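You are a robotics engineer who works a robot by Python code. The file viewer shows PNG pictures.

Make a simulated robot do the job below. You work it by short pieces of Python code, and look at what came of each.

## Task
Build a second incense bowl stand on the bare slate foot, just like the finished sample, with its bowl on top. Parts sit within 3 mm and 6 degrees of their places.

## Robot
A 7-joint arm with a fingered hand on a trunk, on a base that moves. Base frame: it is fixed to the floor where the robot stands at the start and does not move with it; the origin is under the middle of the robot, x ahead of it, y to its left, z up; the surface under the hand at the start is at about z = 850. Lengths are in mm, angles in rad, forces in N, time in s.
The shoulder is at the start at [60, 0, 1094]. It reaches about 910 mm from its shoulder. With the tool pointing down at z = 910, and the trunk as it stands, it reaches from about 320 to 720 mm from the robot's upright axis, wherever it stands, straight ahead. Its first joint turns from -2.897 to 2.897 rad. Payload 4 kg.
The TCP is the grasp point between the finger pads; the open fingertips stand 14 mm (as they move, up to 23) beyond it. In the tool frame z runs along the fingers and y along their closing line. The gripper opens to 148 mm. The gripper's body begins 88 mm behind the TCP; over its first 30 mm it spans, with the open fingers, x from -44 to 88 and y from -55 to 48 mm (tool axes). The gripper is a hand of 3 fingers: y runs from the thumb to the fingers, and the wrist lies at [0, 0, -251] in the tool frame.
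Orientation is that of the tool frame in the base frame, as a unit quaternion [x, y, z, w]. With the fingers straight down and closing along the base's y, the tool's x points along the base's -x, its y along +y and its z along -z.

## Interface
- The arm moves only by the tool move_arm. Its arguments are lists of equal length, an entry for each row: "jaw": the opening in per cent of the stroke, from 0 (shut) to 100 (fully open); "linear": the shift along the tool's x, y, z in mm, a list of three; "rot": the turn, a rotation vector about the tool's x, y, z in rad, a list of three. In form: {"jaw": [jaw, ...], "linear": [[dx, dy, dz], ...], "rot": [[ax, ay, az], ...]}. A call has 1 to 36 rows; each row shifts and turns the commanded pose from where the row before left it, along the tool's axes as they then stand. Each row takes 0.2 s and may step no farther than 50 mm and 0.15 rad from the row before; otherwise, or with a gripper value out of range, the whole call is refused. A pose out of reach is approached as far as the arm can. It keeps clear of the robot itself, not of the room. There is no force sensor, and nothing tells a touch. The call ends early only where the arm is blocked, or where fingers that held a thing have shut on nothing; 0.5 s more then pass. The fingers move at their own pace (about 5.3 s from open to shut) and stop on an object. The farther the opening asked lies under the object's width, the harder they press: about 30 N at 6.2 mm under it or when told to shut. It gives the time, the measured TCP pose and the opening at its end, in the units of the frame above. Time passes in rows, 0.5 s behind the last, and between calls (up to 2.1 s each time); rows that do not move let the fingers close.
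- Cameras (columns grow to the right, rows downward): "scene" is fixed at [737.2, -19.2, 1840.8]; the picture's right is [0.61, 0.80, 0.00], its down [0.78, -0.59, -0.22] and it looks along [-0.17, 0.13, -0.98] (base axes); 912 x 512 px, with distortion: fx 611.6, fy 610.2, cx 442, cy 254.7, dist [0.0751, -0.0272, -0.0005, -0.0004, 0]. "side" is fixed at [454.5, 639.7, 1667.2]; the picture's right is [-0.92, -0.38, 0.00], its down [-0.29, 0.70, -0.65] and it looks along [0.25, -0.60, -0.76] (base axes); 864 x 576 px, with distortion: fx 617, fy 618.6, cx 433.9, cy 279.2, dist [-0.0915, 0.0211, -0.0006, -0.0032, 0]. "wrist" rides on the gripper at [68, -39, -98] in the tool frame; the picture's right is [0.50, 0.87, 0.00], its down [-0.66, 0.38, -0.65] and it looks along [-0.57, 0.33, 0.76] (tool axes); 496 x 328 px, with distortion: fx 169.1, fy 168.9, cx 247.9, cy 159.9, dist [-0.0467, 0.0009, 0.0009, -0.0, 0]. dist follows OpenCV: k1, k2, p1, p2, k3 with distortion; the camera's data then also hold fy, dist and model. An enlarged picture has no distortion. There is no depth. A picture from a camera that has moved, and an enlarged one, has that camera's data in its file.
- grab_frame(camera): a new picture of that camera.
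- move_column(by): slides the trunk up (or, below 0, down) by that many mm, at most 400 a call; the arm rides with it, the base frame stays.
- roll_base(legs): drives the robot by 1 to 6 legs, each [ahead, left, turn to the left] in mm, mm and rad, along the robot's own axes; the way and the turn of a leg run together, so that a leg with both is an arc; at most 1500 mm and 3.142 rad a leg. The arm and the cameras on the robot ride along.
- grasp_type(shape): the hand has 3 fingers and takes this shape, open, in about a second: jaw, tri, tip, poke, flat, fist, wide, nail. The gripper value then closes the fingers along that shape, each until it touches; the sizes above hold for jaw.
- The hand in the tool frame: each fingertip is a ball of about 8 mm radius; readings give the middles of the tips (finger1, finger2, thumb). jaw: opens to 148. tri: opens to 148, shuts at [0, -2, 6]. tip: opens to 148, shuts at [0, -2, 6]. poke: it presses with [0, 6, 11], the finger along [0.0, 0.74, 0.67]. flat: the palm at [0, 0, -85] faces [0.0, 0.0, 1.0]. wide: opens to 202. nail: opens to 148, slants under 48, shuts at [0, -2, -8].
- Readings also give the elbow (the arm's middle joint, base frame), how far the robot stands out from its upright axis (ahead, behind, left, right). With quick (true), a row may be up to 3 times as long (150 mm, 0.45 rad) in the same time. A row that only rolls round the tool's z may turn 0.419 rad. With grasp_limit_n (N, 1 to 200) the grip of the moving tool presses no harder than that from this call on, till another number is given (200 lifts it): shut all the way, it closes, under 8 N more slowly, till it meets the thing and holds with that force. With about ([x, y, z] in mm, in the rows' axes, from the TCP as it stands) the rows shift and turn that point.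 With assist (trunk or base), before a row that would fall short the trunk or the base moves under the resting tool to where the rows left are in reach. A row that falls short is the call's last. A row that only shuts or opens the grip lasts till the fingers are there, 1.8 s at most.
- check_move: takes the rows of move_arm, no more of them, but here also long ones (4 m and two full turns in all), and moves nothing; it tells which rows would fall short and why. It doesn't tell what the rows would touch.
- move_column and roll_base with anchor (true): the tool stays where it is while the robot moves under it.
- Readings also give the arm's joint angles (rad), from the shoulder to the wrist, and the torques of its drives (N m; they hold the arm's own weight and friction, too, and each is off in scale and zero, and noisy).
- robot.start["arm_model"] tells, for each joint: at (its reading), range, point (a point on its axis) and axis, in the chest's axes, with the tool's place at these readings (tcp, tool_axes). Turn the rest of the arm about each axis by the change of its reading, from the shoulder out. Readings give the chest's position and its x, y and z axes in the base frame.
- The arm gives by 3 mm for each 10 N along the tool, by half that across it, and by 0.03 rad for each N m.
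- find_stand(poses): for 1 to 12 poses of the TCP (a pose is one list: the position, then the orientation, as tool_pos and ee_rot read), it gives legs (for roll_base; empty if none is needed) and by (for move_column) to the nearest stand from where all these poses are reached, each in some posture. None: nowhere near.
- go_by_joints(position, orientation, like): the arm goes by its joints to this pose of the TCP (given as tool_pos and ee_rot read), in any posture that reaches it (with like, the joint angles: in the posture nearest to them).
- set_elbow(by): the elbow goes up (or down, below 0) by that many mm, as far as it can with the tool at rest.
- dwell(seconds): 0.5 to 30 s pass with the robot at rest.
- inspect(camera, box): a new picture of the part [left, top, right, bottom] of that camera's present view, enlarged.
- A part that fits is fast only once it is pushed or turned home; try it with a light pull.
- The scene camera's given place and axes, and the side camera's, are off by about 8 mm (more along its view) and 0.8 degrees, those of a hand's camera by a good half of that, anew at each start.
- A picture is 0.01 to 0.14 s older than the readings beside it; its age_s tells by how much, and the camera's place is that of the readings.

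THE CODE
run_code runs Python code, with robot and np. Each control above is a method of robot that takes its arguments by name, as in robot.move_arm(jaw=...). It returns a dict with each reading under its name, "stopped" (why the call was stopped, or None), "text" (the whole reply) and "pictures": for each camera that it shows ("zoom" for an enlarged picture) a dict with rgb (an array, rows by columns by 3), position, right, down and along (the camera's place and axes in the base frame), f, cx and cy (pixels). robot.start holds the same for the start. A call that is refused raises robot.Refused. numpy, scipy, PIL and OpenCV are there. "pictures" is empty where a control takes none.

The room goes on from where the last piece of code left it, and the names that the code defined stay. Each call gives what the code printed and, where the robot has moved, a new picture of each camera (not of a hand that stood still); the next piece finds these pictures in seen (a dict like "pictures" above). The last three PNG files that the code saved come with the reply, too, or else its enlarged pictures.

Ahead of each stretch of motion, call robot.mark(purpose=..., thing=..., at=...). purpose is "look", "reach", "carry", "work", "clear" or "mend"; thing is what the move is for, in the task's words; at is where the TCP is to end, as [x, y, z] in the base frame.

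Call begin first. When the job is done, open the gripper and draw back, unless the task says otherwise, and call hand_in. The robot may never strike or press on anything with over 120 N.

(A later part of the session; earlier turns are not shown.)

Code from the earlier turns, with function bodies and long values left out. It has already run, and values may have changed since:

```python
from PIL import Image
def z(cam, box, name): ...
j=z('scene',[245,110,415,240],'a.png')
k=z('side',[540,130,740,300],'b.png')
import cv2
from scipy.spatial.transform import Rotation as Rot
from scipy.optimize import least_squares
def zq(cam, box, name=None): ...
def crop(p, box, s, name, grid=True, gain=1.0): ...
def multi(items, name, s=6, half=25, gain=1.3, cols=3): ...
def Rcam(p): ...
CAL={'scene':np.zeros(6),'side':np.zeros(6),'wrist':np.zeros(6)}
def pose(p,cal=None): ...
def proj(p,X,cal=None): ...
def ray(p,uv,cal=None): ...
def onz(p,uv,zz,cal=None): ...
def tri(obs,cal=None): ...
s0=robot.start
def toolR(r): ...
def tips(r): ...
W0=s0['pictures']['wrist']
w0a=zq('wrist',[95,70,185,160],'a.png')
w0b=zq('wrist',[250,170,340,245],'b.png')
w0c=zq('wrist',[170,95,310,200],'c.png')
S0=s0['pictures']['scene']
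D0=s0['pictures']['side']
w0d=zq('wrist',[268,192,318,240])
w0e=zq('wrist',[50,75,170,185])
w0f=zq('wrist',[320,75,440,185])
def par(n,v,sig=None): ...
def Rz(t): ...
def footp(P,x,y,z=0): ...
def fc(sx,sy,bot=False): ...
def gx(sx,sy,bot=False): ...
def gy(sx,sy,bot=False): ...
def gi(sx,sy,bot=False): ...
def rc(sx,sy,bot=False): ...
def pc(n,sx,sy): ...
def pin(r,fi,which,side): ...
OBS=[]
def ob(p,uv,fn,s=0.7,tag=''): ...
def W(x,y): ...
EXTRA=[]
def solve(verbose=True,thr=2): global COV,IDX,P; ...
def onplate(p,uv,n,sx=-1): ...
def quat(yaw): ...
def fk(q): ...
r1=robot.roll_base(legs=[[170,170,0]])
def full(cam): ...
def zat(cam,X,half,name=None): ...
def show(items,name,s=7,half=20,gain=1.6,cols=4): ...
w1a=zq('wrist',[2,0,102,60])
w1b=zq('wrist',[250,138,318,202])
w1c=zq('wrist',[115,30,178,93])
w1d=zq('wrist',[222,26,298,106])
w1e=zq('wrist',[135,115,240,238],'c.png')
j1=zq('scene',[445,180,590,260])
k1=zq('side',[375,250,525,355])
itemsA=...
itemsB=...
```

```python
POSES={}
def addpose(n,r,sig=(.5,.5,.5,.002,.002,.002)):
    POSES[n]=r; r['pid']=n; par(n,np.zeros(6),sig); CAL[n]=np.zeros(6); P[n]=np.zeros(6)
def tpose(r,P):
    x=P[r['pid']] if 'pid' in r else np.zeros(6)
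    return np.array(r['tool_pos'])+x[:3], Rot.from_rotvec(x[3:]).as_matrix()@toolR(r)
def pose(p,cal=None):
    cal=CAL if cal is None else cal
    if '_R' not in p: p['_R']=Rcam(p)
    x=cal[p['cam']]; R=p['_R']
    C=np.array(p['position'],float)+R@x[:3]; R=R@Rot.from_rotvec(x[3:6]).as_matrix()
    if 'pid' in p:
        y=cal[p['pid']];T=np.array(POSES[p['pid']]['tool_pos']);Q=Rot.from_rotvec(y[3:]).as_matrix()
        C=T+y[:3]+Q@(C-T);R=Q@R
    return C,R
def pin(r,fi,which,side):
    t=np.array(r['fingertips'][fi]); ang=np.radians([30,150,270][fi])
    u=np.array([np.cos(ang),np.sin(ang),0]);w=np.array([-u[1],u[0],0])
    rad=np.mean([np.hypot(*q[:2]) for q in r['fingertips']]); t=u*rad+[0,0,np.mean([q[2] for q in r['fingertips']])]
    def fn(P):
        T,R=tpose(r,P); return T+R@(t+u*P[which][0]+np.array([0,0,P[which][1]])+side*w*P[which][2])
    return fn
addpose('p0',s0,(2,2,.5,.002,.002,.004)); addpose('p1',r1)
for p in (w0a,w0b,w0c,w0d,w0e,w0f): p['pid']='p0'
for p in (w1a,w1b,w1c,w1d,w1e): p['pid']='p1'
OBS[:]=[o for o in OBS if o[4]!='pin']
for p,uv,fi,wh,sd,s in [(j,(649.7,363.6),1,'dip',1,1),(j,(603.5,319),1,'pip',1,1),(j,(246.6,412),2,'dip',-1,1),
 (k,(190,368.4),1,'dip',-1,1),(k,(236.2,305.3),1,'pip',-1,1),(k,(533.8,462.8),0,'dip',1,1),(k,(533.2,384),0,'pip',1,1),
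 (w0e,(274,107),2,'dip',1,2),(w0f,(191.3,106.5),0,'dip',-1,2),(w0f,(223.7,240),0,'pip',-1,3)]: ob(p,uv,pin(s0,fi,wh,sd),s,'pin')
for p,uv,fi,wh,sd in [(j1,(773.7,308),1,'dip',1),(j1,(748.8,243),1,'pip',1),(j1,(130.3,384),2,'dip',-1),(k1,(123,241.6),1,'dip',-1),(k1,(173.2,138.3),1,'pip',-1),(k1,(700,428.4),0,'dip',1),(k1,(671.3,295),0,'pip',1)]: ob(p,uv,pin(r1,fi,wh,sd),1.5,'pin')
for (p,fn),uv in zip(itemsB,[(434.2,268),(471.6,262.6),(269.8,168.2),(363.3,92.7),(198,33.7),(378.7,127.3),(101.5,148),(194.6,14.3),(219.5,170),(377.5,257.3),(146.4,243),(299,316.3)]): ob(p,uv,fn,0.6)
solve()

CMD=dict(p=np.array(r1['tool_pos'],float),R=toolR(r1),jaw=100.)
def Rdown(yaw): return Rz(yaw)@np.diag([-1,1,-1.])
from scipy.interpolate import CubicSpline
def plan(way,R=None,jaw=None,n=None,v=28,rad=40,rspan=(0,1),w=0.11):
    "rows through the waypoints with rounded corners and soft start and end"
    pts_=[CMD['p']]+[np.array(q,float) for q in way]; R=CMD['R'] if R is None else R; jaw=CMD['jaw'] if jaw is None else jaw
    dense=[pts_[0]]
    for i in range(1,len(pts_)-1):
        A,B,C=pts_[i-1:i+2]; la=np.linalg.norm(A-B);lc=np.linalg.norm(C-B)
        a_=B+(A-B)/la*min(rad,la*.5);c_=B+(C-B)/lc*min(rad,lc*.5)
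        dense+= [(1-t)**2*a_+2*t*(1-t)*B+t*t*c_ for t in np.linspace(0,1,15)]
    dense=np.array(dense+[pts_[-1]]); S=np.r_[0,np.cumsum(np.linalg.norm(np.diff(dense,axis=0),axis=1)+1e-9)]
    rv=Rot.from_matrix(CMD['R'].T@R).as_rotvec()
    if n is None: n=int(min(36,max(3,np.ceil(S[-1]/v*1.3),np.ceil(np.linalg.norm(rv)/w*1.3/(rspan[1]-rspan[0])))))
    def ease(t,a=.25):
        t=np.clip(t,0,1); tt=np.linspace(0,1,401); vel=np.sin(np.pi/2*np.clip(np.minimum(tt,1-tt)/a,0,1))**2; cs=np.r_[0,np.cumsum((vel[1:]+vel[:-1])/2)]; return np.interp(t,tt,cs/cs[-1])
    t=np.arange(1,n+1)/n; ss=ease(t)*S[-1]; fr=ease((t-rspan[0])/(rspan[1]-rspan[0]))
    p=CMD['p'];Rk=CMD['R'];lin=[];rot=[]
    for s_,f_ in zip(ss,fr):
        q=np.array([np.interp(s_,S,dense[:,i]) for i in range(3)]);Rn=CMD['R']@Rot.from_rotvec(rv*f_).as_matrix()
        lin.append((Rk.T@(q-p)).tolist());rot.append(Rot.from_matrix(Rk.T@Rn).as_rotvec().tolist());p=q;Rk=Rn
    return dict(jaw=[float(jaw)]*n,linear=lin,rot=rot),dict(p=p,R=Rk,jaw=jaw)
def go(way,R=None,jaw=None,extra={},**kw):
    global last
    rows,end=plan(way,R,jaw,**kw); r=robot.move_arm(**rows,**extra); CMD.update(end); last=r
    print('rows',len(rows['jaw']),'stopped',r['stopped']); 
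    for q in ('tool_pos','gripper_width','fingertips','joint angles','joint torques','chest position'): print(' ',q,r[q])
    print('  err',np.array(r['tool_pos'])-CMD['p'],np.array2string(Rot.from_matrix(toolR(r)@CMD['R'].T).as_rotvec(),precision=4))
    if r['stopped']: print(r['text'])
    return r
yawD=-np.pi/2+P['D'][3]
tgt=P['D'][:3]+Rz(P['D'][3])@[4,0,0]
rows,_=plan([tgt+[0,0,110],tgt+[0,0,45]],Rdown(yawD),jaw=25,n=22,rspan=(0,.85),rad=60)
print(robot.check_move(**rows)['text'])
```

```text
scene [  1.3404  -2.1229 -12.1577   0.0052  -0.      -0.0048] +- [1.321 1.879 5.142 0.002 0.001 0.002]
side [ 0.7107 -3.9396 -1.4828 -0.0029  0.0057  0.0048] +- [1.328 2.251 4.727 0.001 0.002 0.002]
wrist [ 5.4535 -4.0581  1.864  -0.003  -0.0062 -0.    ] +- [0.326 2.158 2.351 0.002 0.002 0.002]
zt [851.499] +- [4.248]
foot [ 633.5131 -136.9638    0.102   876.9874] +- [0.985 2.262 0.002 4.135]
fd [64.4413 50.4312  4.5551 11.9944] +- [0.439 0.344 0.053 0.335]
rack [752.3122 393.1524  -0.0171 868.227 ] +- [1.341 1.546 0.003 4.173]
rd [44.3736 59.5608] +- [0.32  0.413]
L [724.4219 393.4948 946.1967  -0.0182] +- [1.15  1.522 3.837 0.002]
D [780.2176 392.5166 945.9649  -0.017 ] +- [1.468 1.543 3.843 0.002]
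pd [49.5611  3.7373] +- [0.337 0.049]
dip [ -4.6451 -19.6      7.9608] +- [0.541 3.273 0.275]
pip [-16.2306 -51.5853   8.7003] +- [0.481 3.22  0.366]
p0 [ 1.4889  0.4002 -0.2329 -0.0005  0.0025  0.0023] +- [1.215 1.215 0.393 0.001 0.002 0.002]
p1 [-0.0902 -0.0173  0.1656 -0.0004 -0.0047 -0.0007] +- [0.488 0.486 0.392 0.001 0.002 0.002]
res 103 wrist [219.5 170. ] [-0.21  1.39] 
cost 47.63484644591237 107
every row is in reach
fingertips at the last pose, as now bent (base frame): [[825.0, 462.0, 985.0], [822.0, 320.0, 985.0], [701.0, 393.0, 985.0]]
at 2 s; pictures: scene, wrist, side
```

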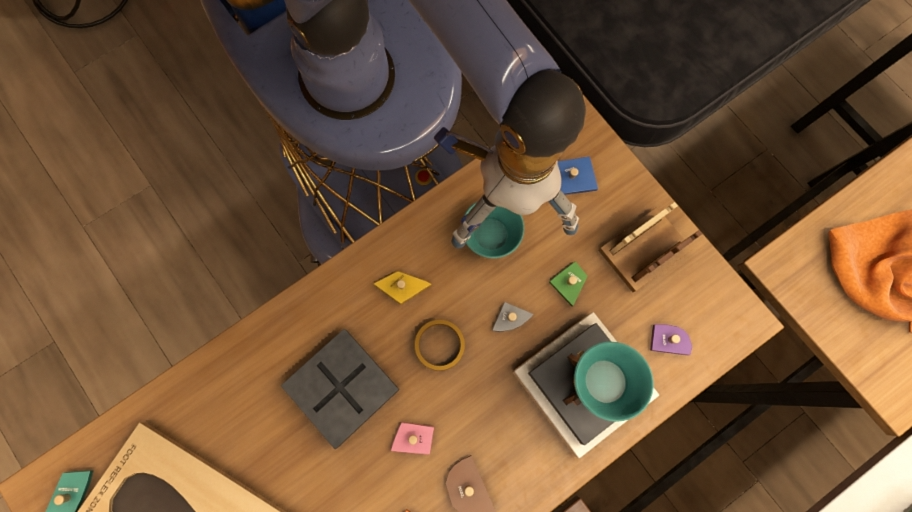

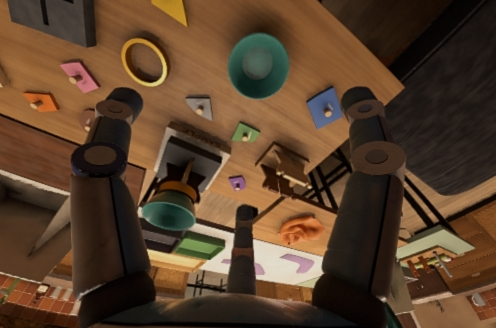

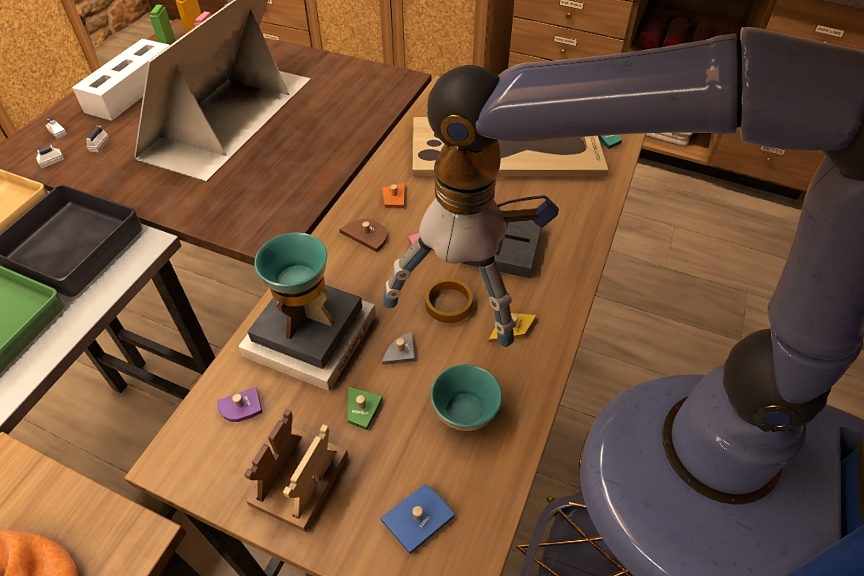

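```python
robot.mark(purpose='reach',thing='dark plate (slot up) in the rack',at=list(tgt+[0,0,-10]))
r2=go([tgt+[0,0,110],tgt+[0,0,40]],Rdown(yawD),jaw=25,n=22,rspan=(0,.85),rad=60)
```

```text
rows 22 stopped None
  tool_pos [781.0, 392.7, 986.1]
  gripper_width 36.4
  fingertips [[23.2, 13.0, 6.7], [-23.1, 12.5, 5.7], [-0.5, -26.8, 6.5]]
  joint angles [-0.442, 0.852, -0.11, 0.991, 0.084, 1.3, 0.358]
  joint torques [0.09, -27.82, -0.41, -5.57, -0.03, -0.09, 0.05]
  chest position [167.7, 168.1, 1092.9]
  err [-3.22  0.25  0.14] [-0.     -0.0028  0.0029]
at 7 s; pictures: scene, wrist, side
```

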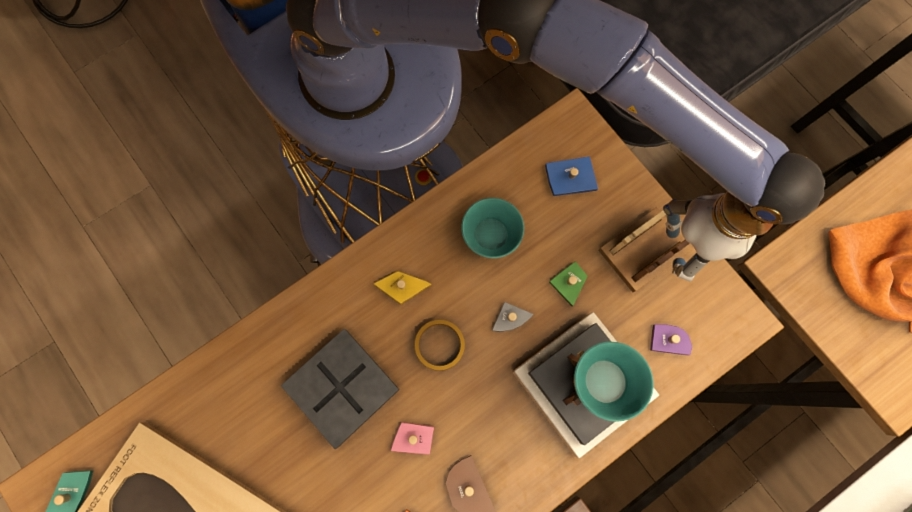

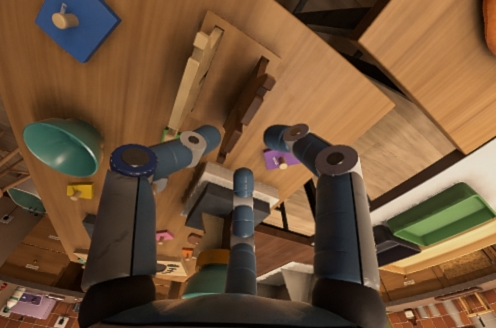

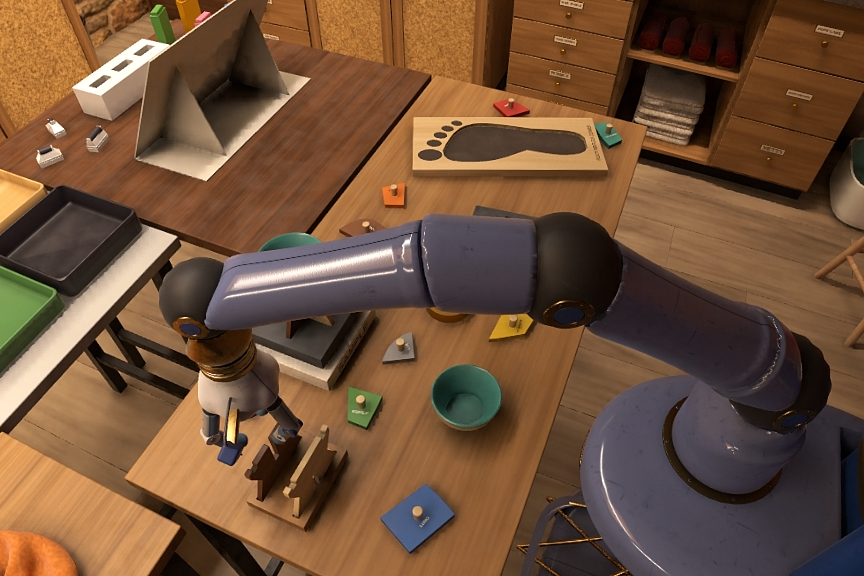

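```python
camT=toolR(s0).T@(W0['position']-np.array(s0['tool_pos'])); camR=toolR(s0).T@Rcam(W0)
print(camT,camR)
print(w1a['position'],r1['pictures']['wrist']['position'] if r1['pictures'] else None,np.array(r1['tool_pos'])+toolR(r1)@camT)
g2=robot.grab_frame(camera='wrist'); print(g2['text'], g2.keys())
print(g2['pictures']['wrist']['position'],np.array(r2['tool_pos'])+toolR(r2)@camT)
addpose('p2',r2)
w2a=zq('wrist',[180,2,292,100],'b.png'); w2b=zq('wrist',[160,95,320,200],'c.png')
w2a['pid']=w2b['pid']='p2'
j2=zq('scene',[635,195,725,290]); k2=zq('side',[195,385,315,470])
itemsB=[(w2a,rc(-1,1)),(w2a,rc(1,1)),(w2a,pc('L',-1,1)),(w2a,pc('L',1,1)),(w2a,pc('D',-1,1)),(w2a,pc('D',1,1)),(w2b,pc('D',-1,-1)),(w2b,pc('D',1,-1))]
show(itemsB,'a.png')
```

```text
[ 68.   -39.5  -97.96] [[ 0.5  -0.65 -0.57]
 [ 0.87  0.38  0.33]
 [ 0.   -0.66  0.75]]
[ 530.5  156.1 1207.7] None [ 532.55  155.97 1207.76]
taken dict_keys(['stopped', 'text', 'taken', 'pictures'])
[ 743.6  462.3 1082.8] [ 742.19  461.25 1083.95]
0 wrist [155.3  28.8]
1 wrist [391.2 198.5]
2 wrist [122.7 112.1]
3 wrist [157.2 134.5]
4 wrist [347.1 257.7]
5 wrist [372.2 274. ]
6 wrist [173.7 213.5]
7 wrist [193.2 221.3]
at 7 s; pictures: b.png, c.png, a.png
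```

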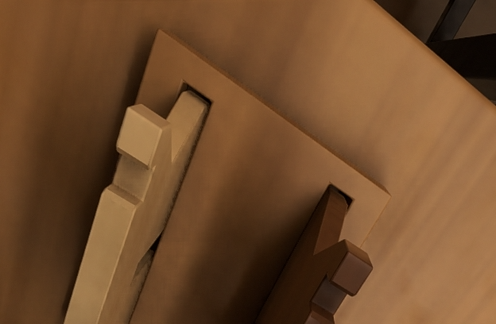

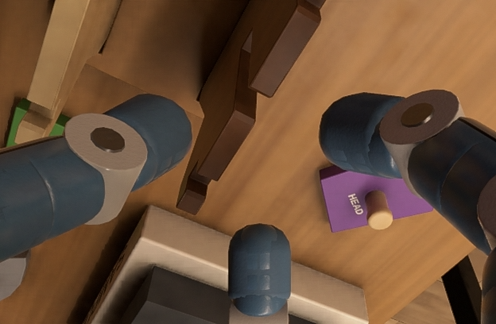

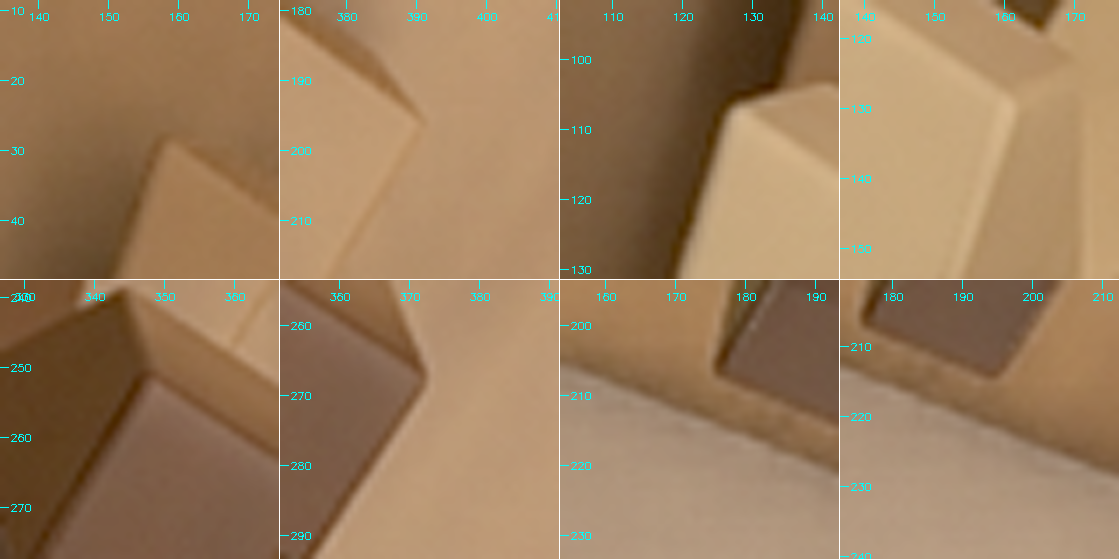

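```python
def rest(r,p=None):
    p=full('wrist') if p is None else p
    R=Rcam(p)@camR.T; T=np.array(p['position'])-R@camT
    r['end_pos']=r.get('end_pos',r['tool_pos']); r['tool_pos']=T; r['ee_rot']=Rot.from_matrix(R).as_quat(); return r
rest(r1,w1a);rest(r2,w2a)
print(r1['tool_pos'],r2['tool_pos'],CMD['p'],Rot.from_matrix(toolR(r2)@CMD['R'].T).as_rotvec()*1000)
print(seen['wrist']['position'],w2a['position'],w2b['position'])
for (p,fn),uv in zip(itemsB,[(158.7,28.3),(391,195.7),(127,106.3),(161.7,129),(347.3,250.7),(372.7,267.5),(175.7,207),(195.5,214.8)]): ob(p,uv,fn,0.7)
solve()
Image.fromarray(j2['rgb']).save('a.png');Image.fromarray(k2['rgb']).save('b.png')
w2c=zq('wrist',[95,100,385,220],'c.png');w2c['pid']='p2'
```

```text
[ 598.27  195.39 1109.49] [782.4  394.09 984.7 ] [784.22 392.45 985.96] [ 2.57 -1.12  5.25]
[ 743.6  462.3 1082.8] [ 743.6  462.3 1082.8] [ 743.6  462.3 1082.8]
scene [  1.4546  -2.7127 -16.8403   0.0044  -0.0023  -0.0061] +- [1.177 1.738 3.505 0.002 0.001 0.002]
side [ 2.2995 -1.5585 -6.134  -0.0022  0.0053  0.0035] +- [1.041 2.195 2.775 0.001 0.001 0.001]
wrist [ 5.4134 -4.918   1.5375  0.0009 -0.0048 -0.0009] +- [0.31  2.101 2.408 0.001 0.001 0.001]
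zt [846.6791] +- [3.323]
foot [ 632.6259 -140.4859    0.1037  872.4536] +- [0.835 1.065 0.002 3.312]
fd [65.0801 50.9184  4.6021 12.0924] +- [0.162 0.132 0.045 0.326]
rack [751.5639 394.6794  -0.0164 863.5244] +- [0.506 0.494 0.002 3.312]
rd [44.7128 60.0437] +- [0.14  0.164]
L [723.5286 395.0452 942.2106  -0.0165] +- [0.442 0.479 3.26  0.002]
D [779.8036 394.1206 941.9026  -0.0151] +- [0.487 0.49  3.264 0.002]
pd [49.9689  3.7956] +- [0.12  0.037]
dip [ -3.7741 -18.7673   8.5423] +- [0.238 3.204 0.27 ]
pip [-15.4939 -50.809    9.1581] +- [0.253 3.203 0.358]
p0 [-1.2233 -0.9662 -0.5367 -0.0004 -0.0004  0.0013] +- [0.789 0.804 0.397 0.001 0.001 0.001]
p1 [ 0.2201 -0.042  -0.0428  0.0007 -0.0016 -0.0007] +- [0.431 0.428 0.346 0.001 0.001 0.001]
p2 [-0.1175  0.0883  0.5018  0.0004  0.0011 -0.0004] +- [0.45  0.455 0.432 0.002 0.002 0.001]
cost 42.39201332623635 115
at 7 s; pictures: a.png, b.png, c.png
```

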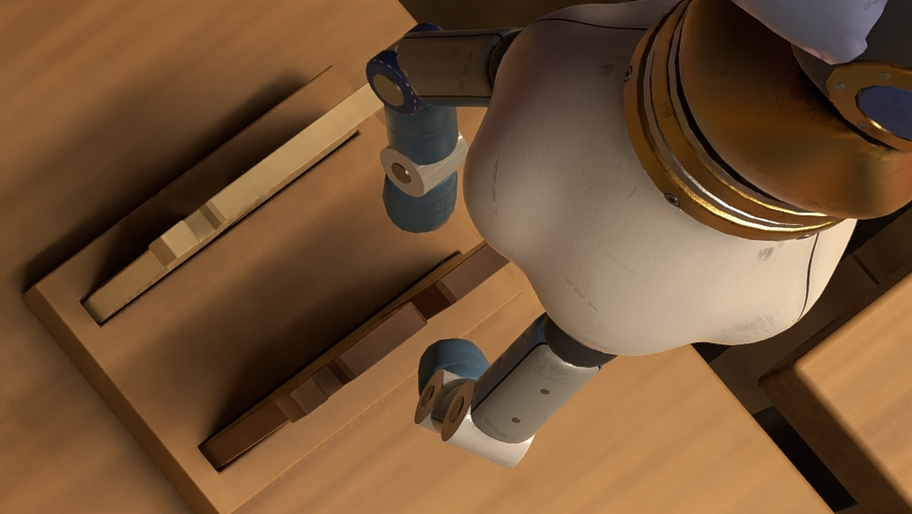

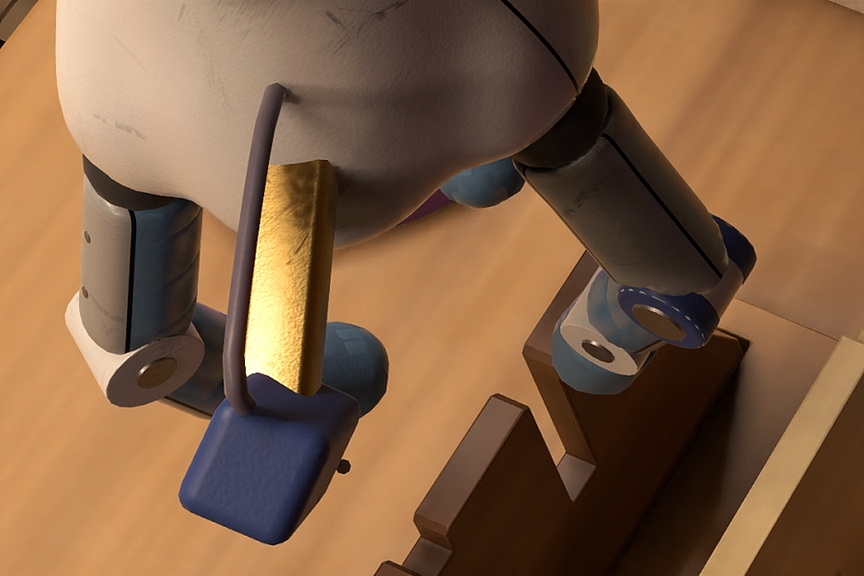

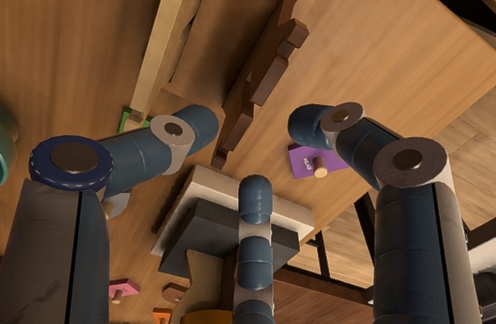

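```python
par('dip2',[12,-16,8.5],[10,10,5]);par('pip2',[30,-45,9],[15,15,5]);par('zero',[0,0,0],[.3,.3,.01])
EXTRA.append(lambda P:[(P['dip2'][2]-P['dip'][2])/.05,(P['pip2'][2]-P['pip'][2])/.05,(np.hypot(*P['dip2'][:2])-np.hypot(*P['dip'][:2]))/.4,(np.hypot(*(P['dip2']-P['pip2'])[:2])-np.hypot(*(P['dip']-P['pip'])[:2]))/.1])
for p,uv,fi,wh,sd,s in [(j2,(400,172),2,'dip2',-1,1.5),(k2,(598,350),2,'dip2',1,1.5),(w2b,(107,139),2,'dip2',1,1.5),(w2b,(417,114),0,'dip2',-1,1.5),(k2,(155,373),0,'pip2',-1,1.5),(w2c,(407,160),0,'pip2',-1,1.5),(j2,(429,398),1,'dip2',1,2),(j2,(456,410),1,'pip2',1,2),
 (w2b,(153,132),2,'zero',0,4),(w2b,(357,128),0,'zero',0,4),(w2b,(260,253),1,'zero',0,4),(j2,(420,197),2,'zero',0,4),(j2,(452,372),1,'zero',0,4),(k2,(340,369),0,'zero',0,5),(k2,(598,347),2,'zero',0,5)]: ob(p,uv,pin(r2,fi,wh,sd),s,'pin2')
solve(thr=1.7)
def overlay(p,segs,name,box=None,s=2,gain=1.3,col=(0,255,0)):
    H,Wd=p['rgb'].shape[:2]; x0,y0,x1,y1=box or (0,0,Wd,H)
    im=(255*(p['rgb'][y0:y1,x0:x1]/255.)**(1/gain)).astype(np.uint8); im=cv2.resize(im,None,fx=s,fy=s,interpolation=cv2.INTER_CUBIC)
    for sg in segs:
        uv=(proj(p,np.array(sg))-[x0,y0]+.5)*s-.5
        cv2.polylines(im,[np.round(uv*16).astype(np.int32)],False,col,1,cv2.LINE_AA,4)
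    if name: Image.fromarray(im).save(name)
    return im
def ball(p,X,r=8):
    C,R=pose(p);dd=(X-C)/np.linalg.norm(X-C);u=np.cross(dd,[0,0,1.]);u/=np.linalg.norm(u);v=np.cross(dd,u)
    return [X+r*(np.cos(t)*u+np.sin(t)*v) for t in np.linspace(0,2*np.pi,40)]
TP=[pin(r2,i,'zero',0)(P) for i in range(3)]
overlay(w2b,[ball(w2b,X) for X in TP],'a.png');overlay(j2,[ball(j2,X) for X in TP],'b.png',box=(300,100,600,480));overlay(k2,[ball(k2,X) for X in TP],'c.png',box=(250,100,750,450));
```

```text
scene [  1.9483  -4.5479 -18.1266   0.0032  -0.0027  -0.0061] +- [1.094 1.429 2.056 0.002 0.001 0.002]
side [ 2.5736 -2.9389 -6.8346 -0.0018  0.0051  0.0036] +- [0.999 0.961 1.757 0.001 0.001 0.001]
wrist [ 4.8097 -2.9625 -0.4263  0.0015 -0.0039 -0.    ] +- [0.268 0.535 0.708 0.001 0.001 0.001]
zt [849.8477] +- [0.996]
foot [ 632.559  -139.9695    0.1037  875.561 ] +- [0.811 1.03  0.002 0.979]
fd [64.9711 50.8397  4.5956 12.0623] +- [0.154 0.126 0.045 0.324]
rack [751.2083 394.3036  -0.0166 866.6859] +- [0.491 0.474 0.002 0.981]
rd [44.626  59.9481] +- [0.137 0.159]
L [723.2557 394.664  945.2203  -0.0165] +- [0.427 0.453 0.898 0.002]
D [779.4263 393.7464 944.9126  -0.015 ] +- [0.47  0.466 0.905 0.002]
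pd [49.8703  3.7876] +- [0.116 0.037]
dip [ -3.9425 -21.7061   8.4661] +- [0.221 0.869 0.237]
pip [-15.6953 -53.1921   9.0941] +- [0.223 0.887 0.293]
p0 [-1.0118 -0.4875 -0.5643 -0.0007 -0.0007  0.0017] +- [0.766 0.789 0.395 0.001 0.001 0.001]
p1 [ 0.1191  0.1129 -0.0583  0.0006 -0.0018 -0.0002] +- [0.423 0.423 0.345 0.001 0.001 0.001]
p2 [-0.0226 -0.0998  0.5284 -0.0001  0.0024 -0.0002] +- [0.444 0.449 0.422 0.002 0.002 0.001]
dip2 [ 11.088  -18.9156   8.4479] +- [0.31  0.938 0.24 ]
pip2 [ 27.0554 -48.4204   9.1128] +- [0.286 0.933 0.295]
zero [0.4801 0.0373 0.    ] +- [0.287 0.299 0.01 ]
res 22 side [430.3 275.5] [-1.33  0.42] 
res 115 scene [400. 172.] [-3.45  1.05] pin2
res 116 side [598. 350.] [2.87 5.72] pin2
res 117 wrist [107. 139.] [-1.18 -6.18] pin2
res 118 wrist [417. 114.] [-18.85  18.33] pin2
res 119 side [155. 373.] [-1.37 -2.65] pin2
res 121 scene [429. 398.] [  8.12 -19.04] pin2
res 126 scene [420. 197.] [0.84 6.82] pin2
cost 145.4399134697893 130
at 7 s; pictures: a.png, b.png, c.png
```

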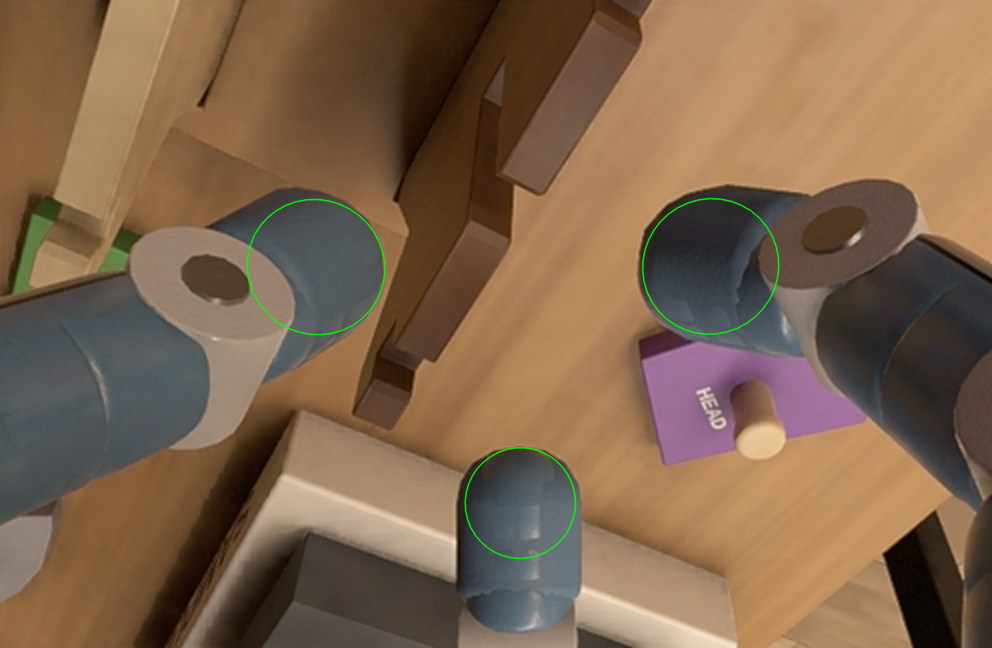

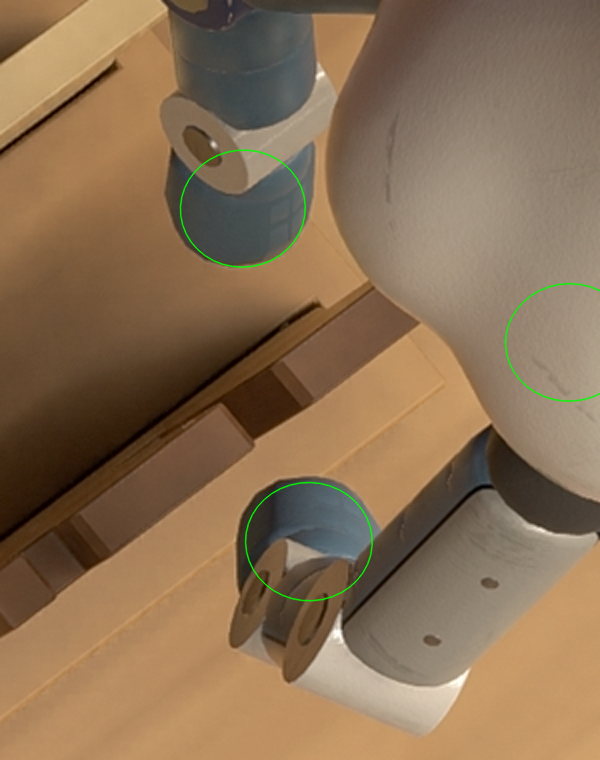

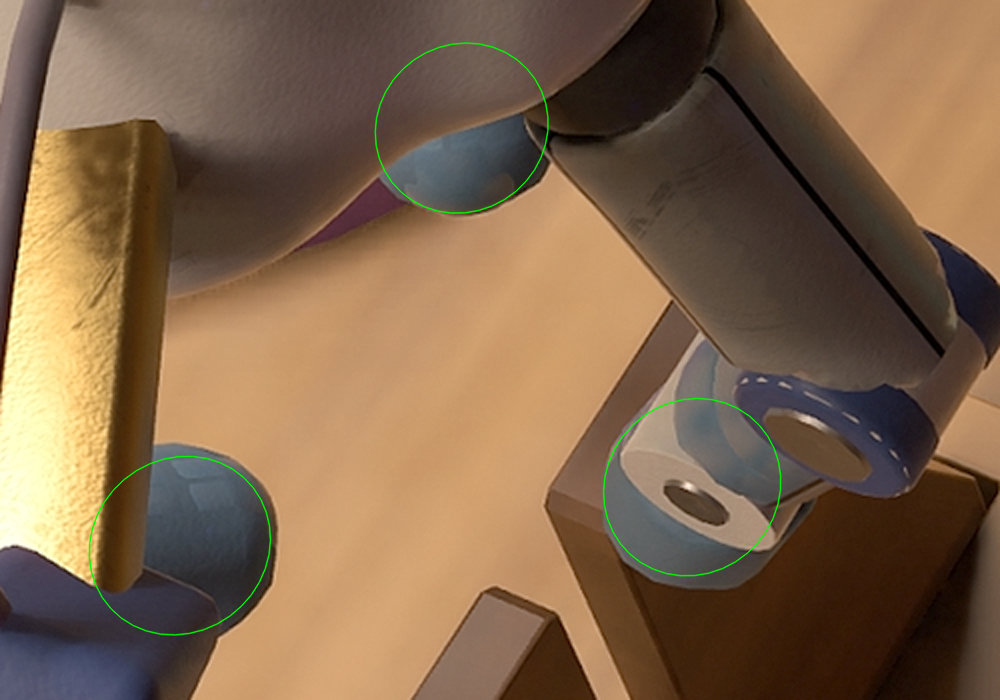

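```python
par('dip2t',[11,-19,8.5],[10,10,.5])
for i_o,sd in ((115,-1),(116,1),(117,1)):
    p,uv,fn,s,t=OBS[i_o]; OBS[i_o]=(p,uv,pin(r2,2,'dip2t',sd),s,t)
solve(thr=1.7)
def sync(r):
    T,R=tpose(r,P); print('sync shift',T-CMD['p'],Rot.from_matrix(R@CMD['R'].T).as_rotvec()*1000); CMD['p']=T;CMD['R']=R
sync(r2)
def grip(jaw,n=1,**extra):
    global last
    r=robot.move_arm(jaw=[float(jaw)]*n,linear=[[0,0,0]]*n,rot=[[0,0,0]]*n,**extra);CMD['jaw']=jaw;last=r
    print('stopped',r['stopped'],[(q,r[q]) for q in ('clock','tool_pos','gripper_width','fingertips','joint torques')]);return r
yawD=-np.pi/2+P['D'][3]
tgt=P['D'][:3]+Rz(P['D'][3])@[4.3,0,-12]; print(tgt)
robot.mark(purpose='reach',thing='dark plate (slot up) in the rack',at=list(tgt))
r3=go([tgt+[0,0,30],tgt],Rdown(yawD),jaw=20,n=7,rad=12)
r4=grip(0,grasp_limit_n=15)
```

```text
scene [  1.4264  -4.3807 -18.3282   0.0034  -0.002   -0.0061] +- [1.074 1.39  2.042 0.002 0.001 0.002]
side [ 2.4698 -3.6791 -7.2818 -0.0024  0.0051  0.0036] +- [0.985 0.953 1.757 0.001 0.001 0.001]
wrist [ 5.2093 -2.848  -0.5302  0.0009 -0.0045 -0.0008] +- [0.262 0.51  0.672 0.001 0.001 0.001]
zt [850.0836] +- [0.957]
foot [ 632.6744 -139.8712    0.1036  875.8152] +- [0.808 1.033 0.002 0.938]
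fd [64.9692 50.8337  4.5951 12.077 ] +- [0.154 0.125 0.045 0.325]
rack [751.4456 394.396   -0.0165 866.8967] +- [0.492 0.468 0.002 0.942]
rd [44.6442 59.9477] +- [0.136 0.159]
L [723.442  394.7448 945.4707  -0.0166] +- [0.43  0.446 0.857 0.002]
D [779.6363 393.8287 945.1657  -0.0151] +- [0.473 0.46  0.865 0.002]
pd [49.8927  3.7901] +- [0.116 0.037]
dip [ -3.961 -21.843   8.39 ] +- [0.215 0.796 0.237]
pip [-15.6991 -53.7543   8.9847] +- [0.219 0.841 0.289]
p0 [-0.9068 -0.5945 -0.6385 -0.0004 -0.0003  0.0012] +- [0.771 0.787 0.402 0.001 0.001 0.001]
p1 [ 0.2608  0.0379 -0.1143  0.0007 -0.0014 -0.0008] +- [0.43  0.42  0.352 0.001 0.001 0.001]
p2 [-0.1677 -0.0099  0.6712  0.0001  0.0013 -0.0002] +- [0.449 0.446 0.438 0.002 0.002 0.001]
dip2 [ 15.7919 -16.0704   8.3813] +- [0.292 0.896 0.242]
pip2 [ 27.196  -48.1069   8.9841] +- [0.267 0.922 0.291]
zero [ 0.4644 -0.0178 -0.    ] +- [0.284 0.297 0.01 ]
dip2t [ 10.2264 -20.468    8.2357] +- [0.281 0.928 0.307]
res 22 side [430.3 275.5] [-1.32  0.43] 
cost 50.64528834846745 130
sync shift [-1.98  1.64 -0.59] [2.65 0.2  5.06]
[783.94 393.76 933.17]
rows 7 stopped None
  tool_pos [783.4, 390.1, 932.1]
  gripper_width 29.8
  fingertips [[19.0, 10.9, 6.3], [-20.2, 10.9, 5.8], [0.1, -22.6, 5.7]]
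  joint angles [-0.44, 0.906, -0.105, 1.058, 0.087, 1.182, 0.36]
  joint torques [0.18, -27.38, -0.48, -5.76, 0.0, -0.06, 0.06]
  chest position [167.6, 168.1, 1092.9]
  err [-0.54 -3.66 -1.07] [-0.0028 -0.0028 -0.0104]
stopped None [('clock', 10.6), ('tool_pos', [783.5, 390.3, 932.2]), ('gripper_width', 5.9), ('fingertips', [[5.9, 5.7, 5.6], [-4.8, 4.6, 4.4], [0.2, -11.8, 5.8]]), ('joint torques', [0.15, -28.03, -0.64, -5.85, -0.04, -0.09, 0.07])]
at 11 s; pictures: scene, wrist, side
```

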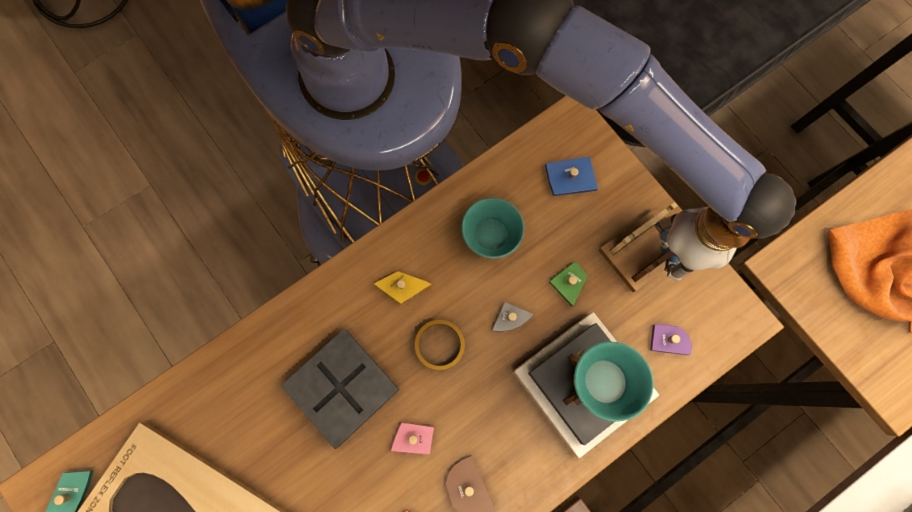

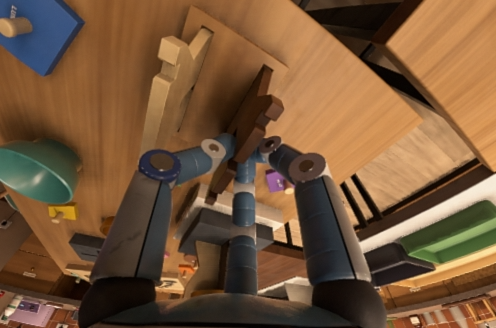

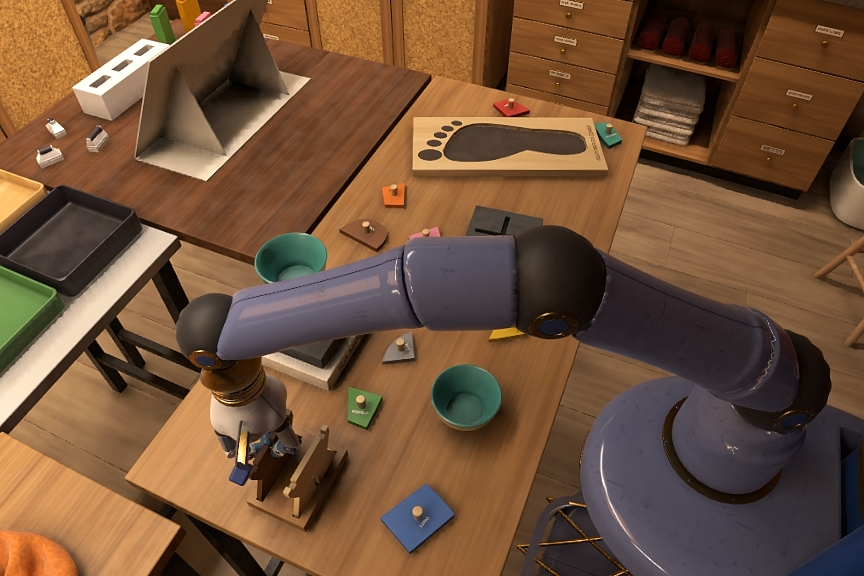

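```python
w4=zq('wrist',[185,105,305,215],'a.png'); w4b=zq('wrist',[215,55,305,135],'b.png')
rest(r4,w4); print(r4['tool_pos'],CMD['p'],Rot.from_matrix(toolR(r4)@CMD['R'].T).as_rotvec()*1000)
addpose('p4',r4); w4['pid']=w4b['pid']='p4'
j4=zq('scene',[622,210,712,295]); k4=zq('side',[225,405,321,501])
def profile(kind):
    hw=49.9
    half=[(32.4-1.2,0),(32.4,-2),(32.4,-7.8),(40.6,-7.8),(40.6,-2),(41.8,0),(hw,0),(hw,-11.7),(36.2,-41.8),(hw,-76.5),(hw,-88.5)]
    if kind=='D': half=[(0,-44.5),(4.5,-44.5),(4.5,-2),(5.6,0)]+half+[(0,-88.5)]
    else: half=[(0,0)]+half+[(5.6,-88.5),(4.5,-86.5),(4.5,-44.5),(0,-44.5)]
    return np.array(half+[(-s_,z_) for s_,z_ in half[::-1]])
def platesegs(kind,T,R,faces=(-1,1)):
    pr=profile(kind); return [[T+R@np.array([sx*3.8,s_,z_]) for s_,z_ in pr] for sx in faces]
sg=platesegs('D',P['D'][:3],Rz(P['D'][3]))
overlay(w4,sg,'a.png');overlay(w4b,sg,'b.png')
A=overlay(j4,[],None,box=(220,0,720,500),s=1);B=overlay(k4,[],None,box=(180,40,680,540),s=1);Image.fromarray(np.hstack([A,B])).save('c.png')
```

```text
[783.16 391.56 932.84] [783.94 393.76 933.17] [ 0.86  0.85 -6.16]
at 11 s; pictures: a.png, b.png, c.png
```

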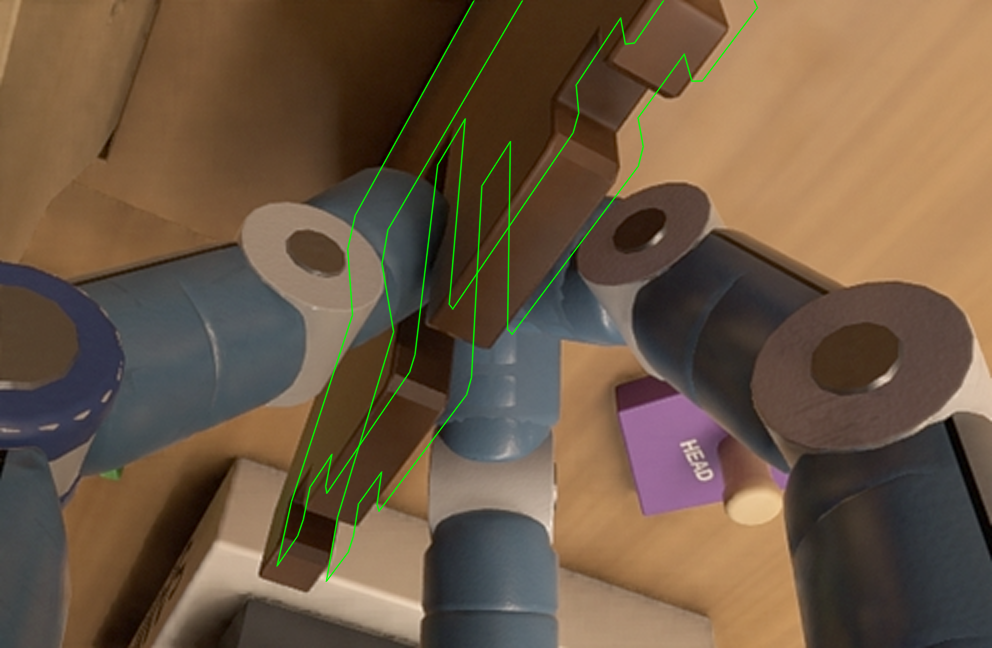

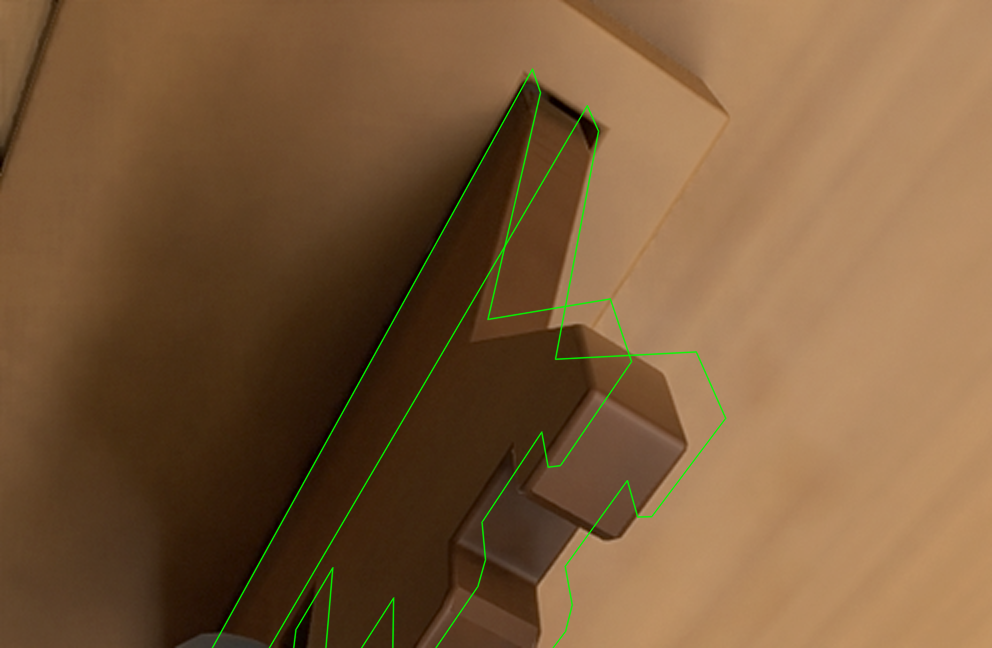

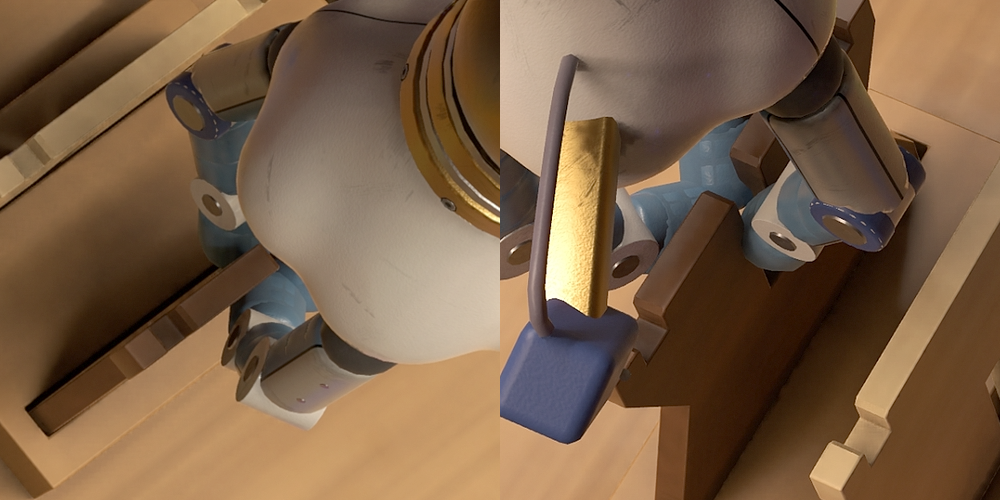

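```python
def fitpose(obs,T0,R0,sig=(5,5,5,.1,.1,.1)):
    def res(x):
        R=Rot.from_rotvec(x[3:]).as_matrix()@R0
        return np.concatenate([proj(p,T0+x[:3]+R@np.array(q,float))-uv for p,uv,q in obs]+[x/np.array(sig)])
    o=least_squares(res,np.zeros(6),loss='soft_l1',f_scale=2); print('res',o.fun[:-6].reshape(-1,2).round(1).tolist())
    return T0+o.x[:3],Rot.from_rotvec(o.x[3:]).as_matrix()@R0
def H(x,y,s=2,x0=0,y0=0): return np.array([(x+.5)/s-.5+x0,(y+.5)/s-.5+y0])
obs=[(w4b,H(596,390),(-3.8,49.9,0)),(w4b,H(688,446),(3.8,49.9,0)),(w4b,H(581,323),(-3.8,49.9,-11.7)),(w4b,H(470,342),(-3.8,36.2,-41.8)),(w4b,H(535,107),(-3.8,49.9,-76.5)),
(w4,H(259,574),(-3.8,-49.9,0)),(w4,H(308,591),(3.8,-49.9,0)),(w4,H(426,322),(-3.8,5.6,0)),(w4,H(486,349),(3.8,5.6,0)),(k4,(690-500+180,406+40),(-3.8,36.2,-41.8))]
T,R=fitpose(obs,P['D'][:3],Rz(P['D'][3])); print(T,np.degrees(Rot.from_matrix(R).as_rotvec()))
Tt,Rt=tpose(r4,P); print('in hand',Rt.T@(T-Tt),Rt.T@(T+R@[0,0,-18]-Tt))
print(proj(w4b,rc(1,1)(P)),H(729,117))
TP=[Tt+Rt@np.array(t) for t in r4['fingertips']]
overlay(w4,[ball(w4,X) for X in TP]+platesegs('D',T,R),'a.png');overlay(k4,[ball(k4,X) for X in TP]+platesegs('D',T,R,(-1,)),'b.png',box=(180,40,680,540));overlay(j4,[ball(j4,X) for X in TP]+platesegs('D',T,R,(-1,)),'c.png',box=(220,50,620,500));
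```

```text
res [[-1.2, -0.6], [1.1, 0.3], [-0.4, -0.1], [1.2, -2.6], [0.5, 0.0], [-0.6, -0.2], [-0.5, -0.5], [1.2, 0.8], [1.2, 0.4], [5.2, -6.2]]
[777.77 391.78 946.73] [ 0.72 -1.32 -1.  ]
in hand [  0.11  -5.41 -13.88] [ 0.32 -4.98  4.12]
[372.67  50.15] [364.25  58.25]
at 11 s; pictures: a.png, b.png, c.png
```

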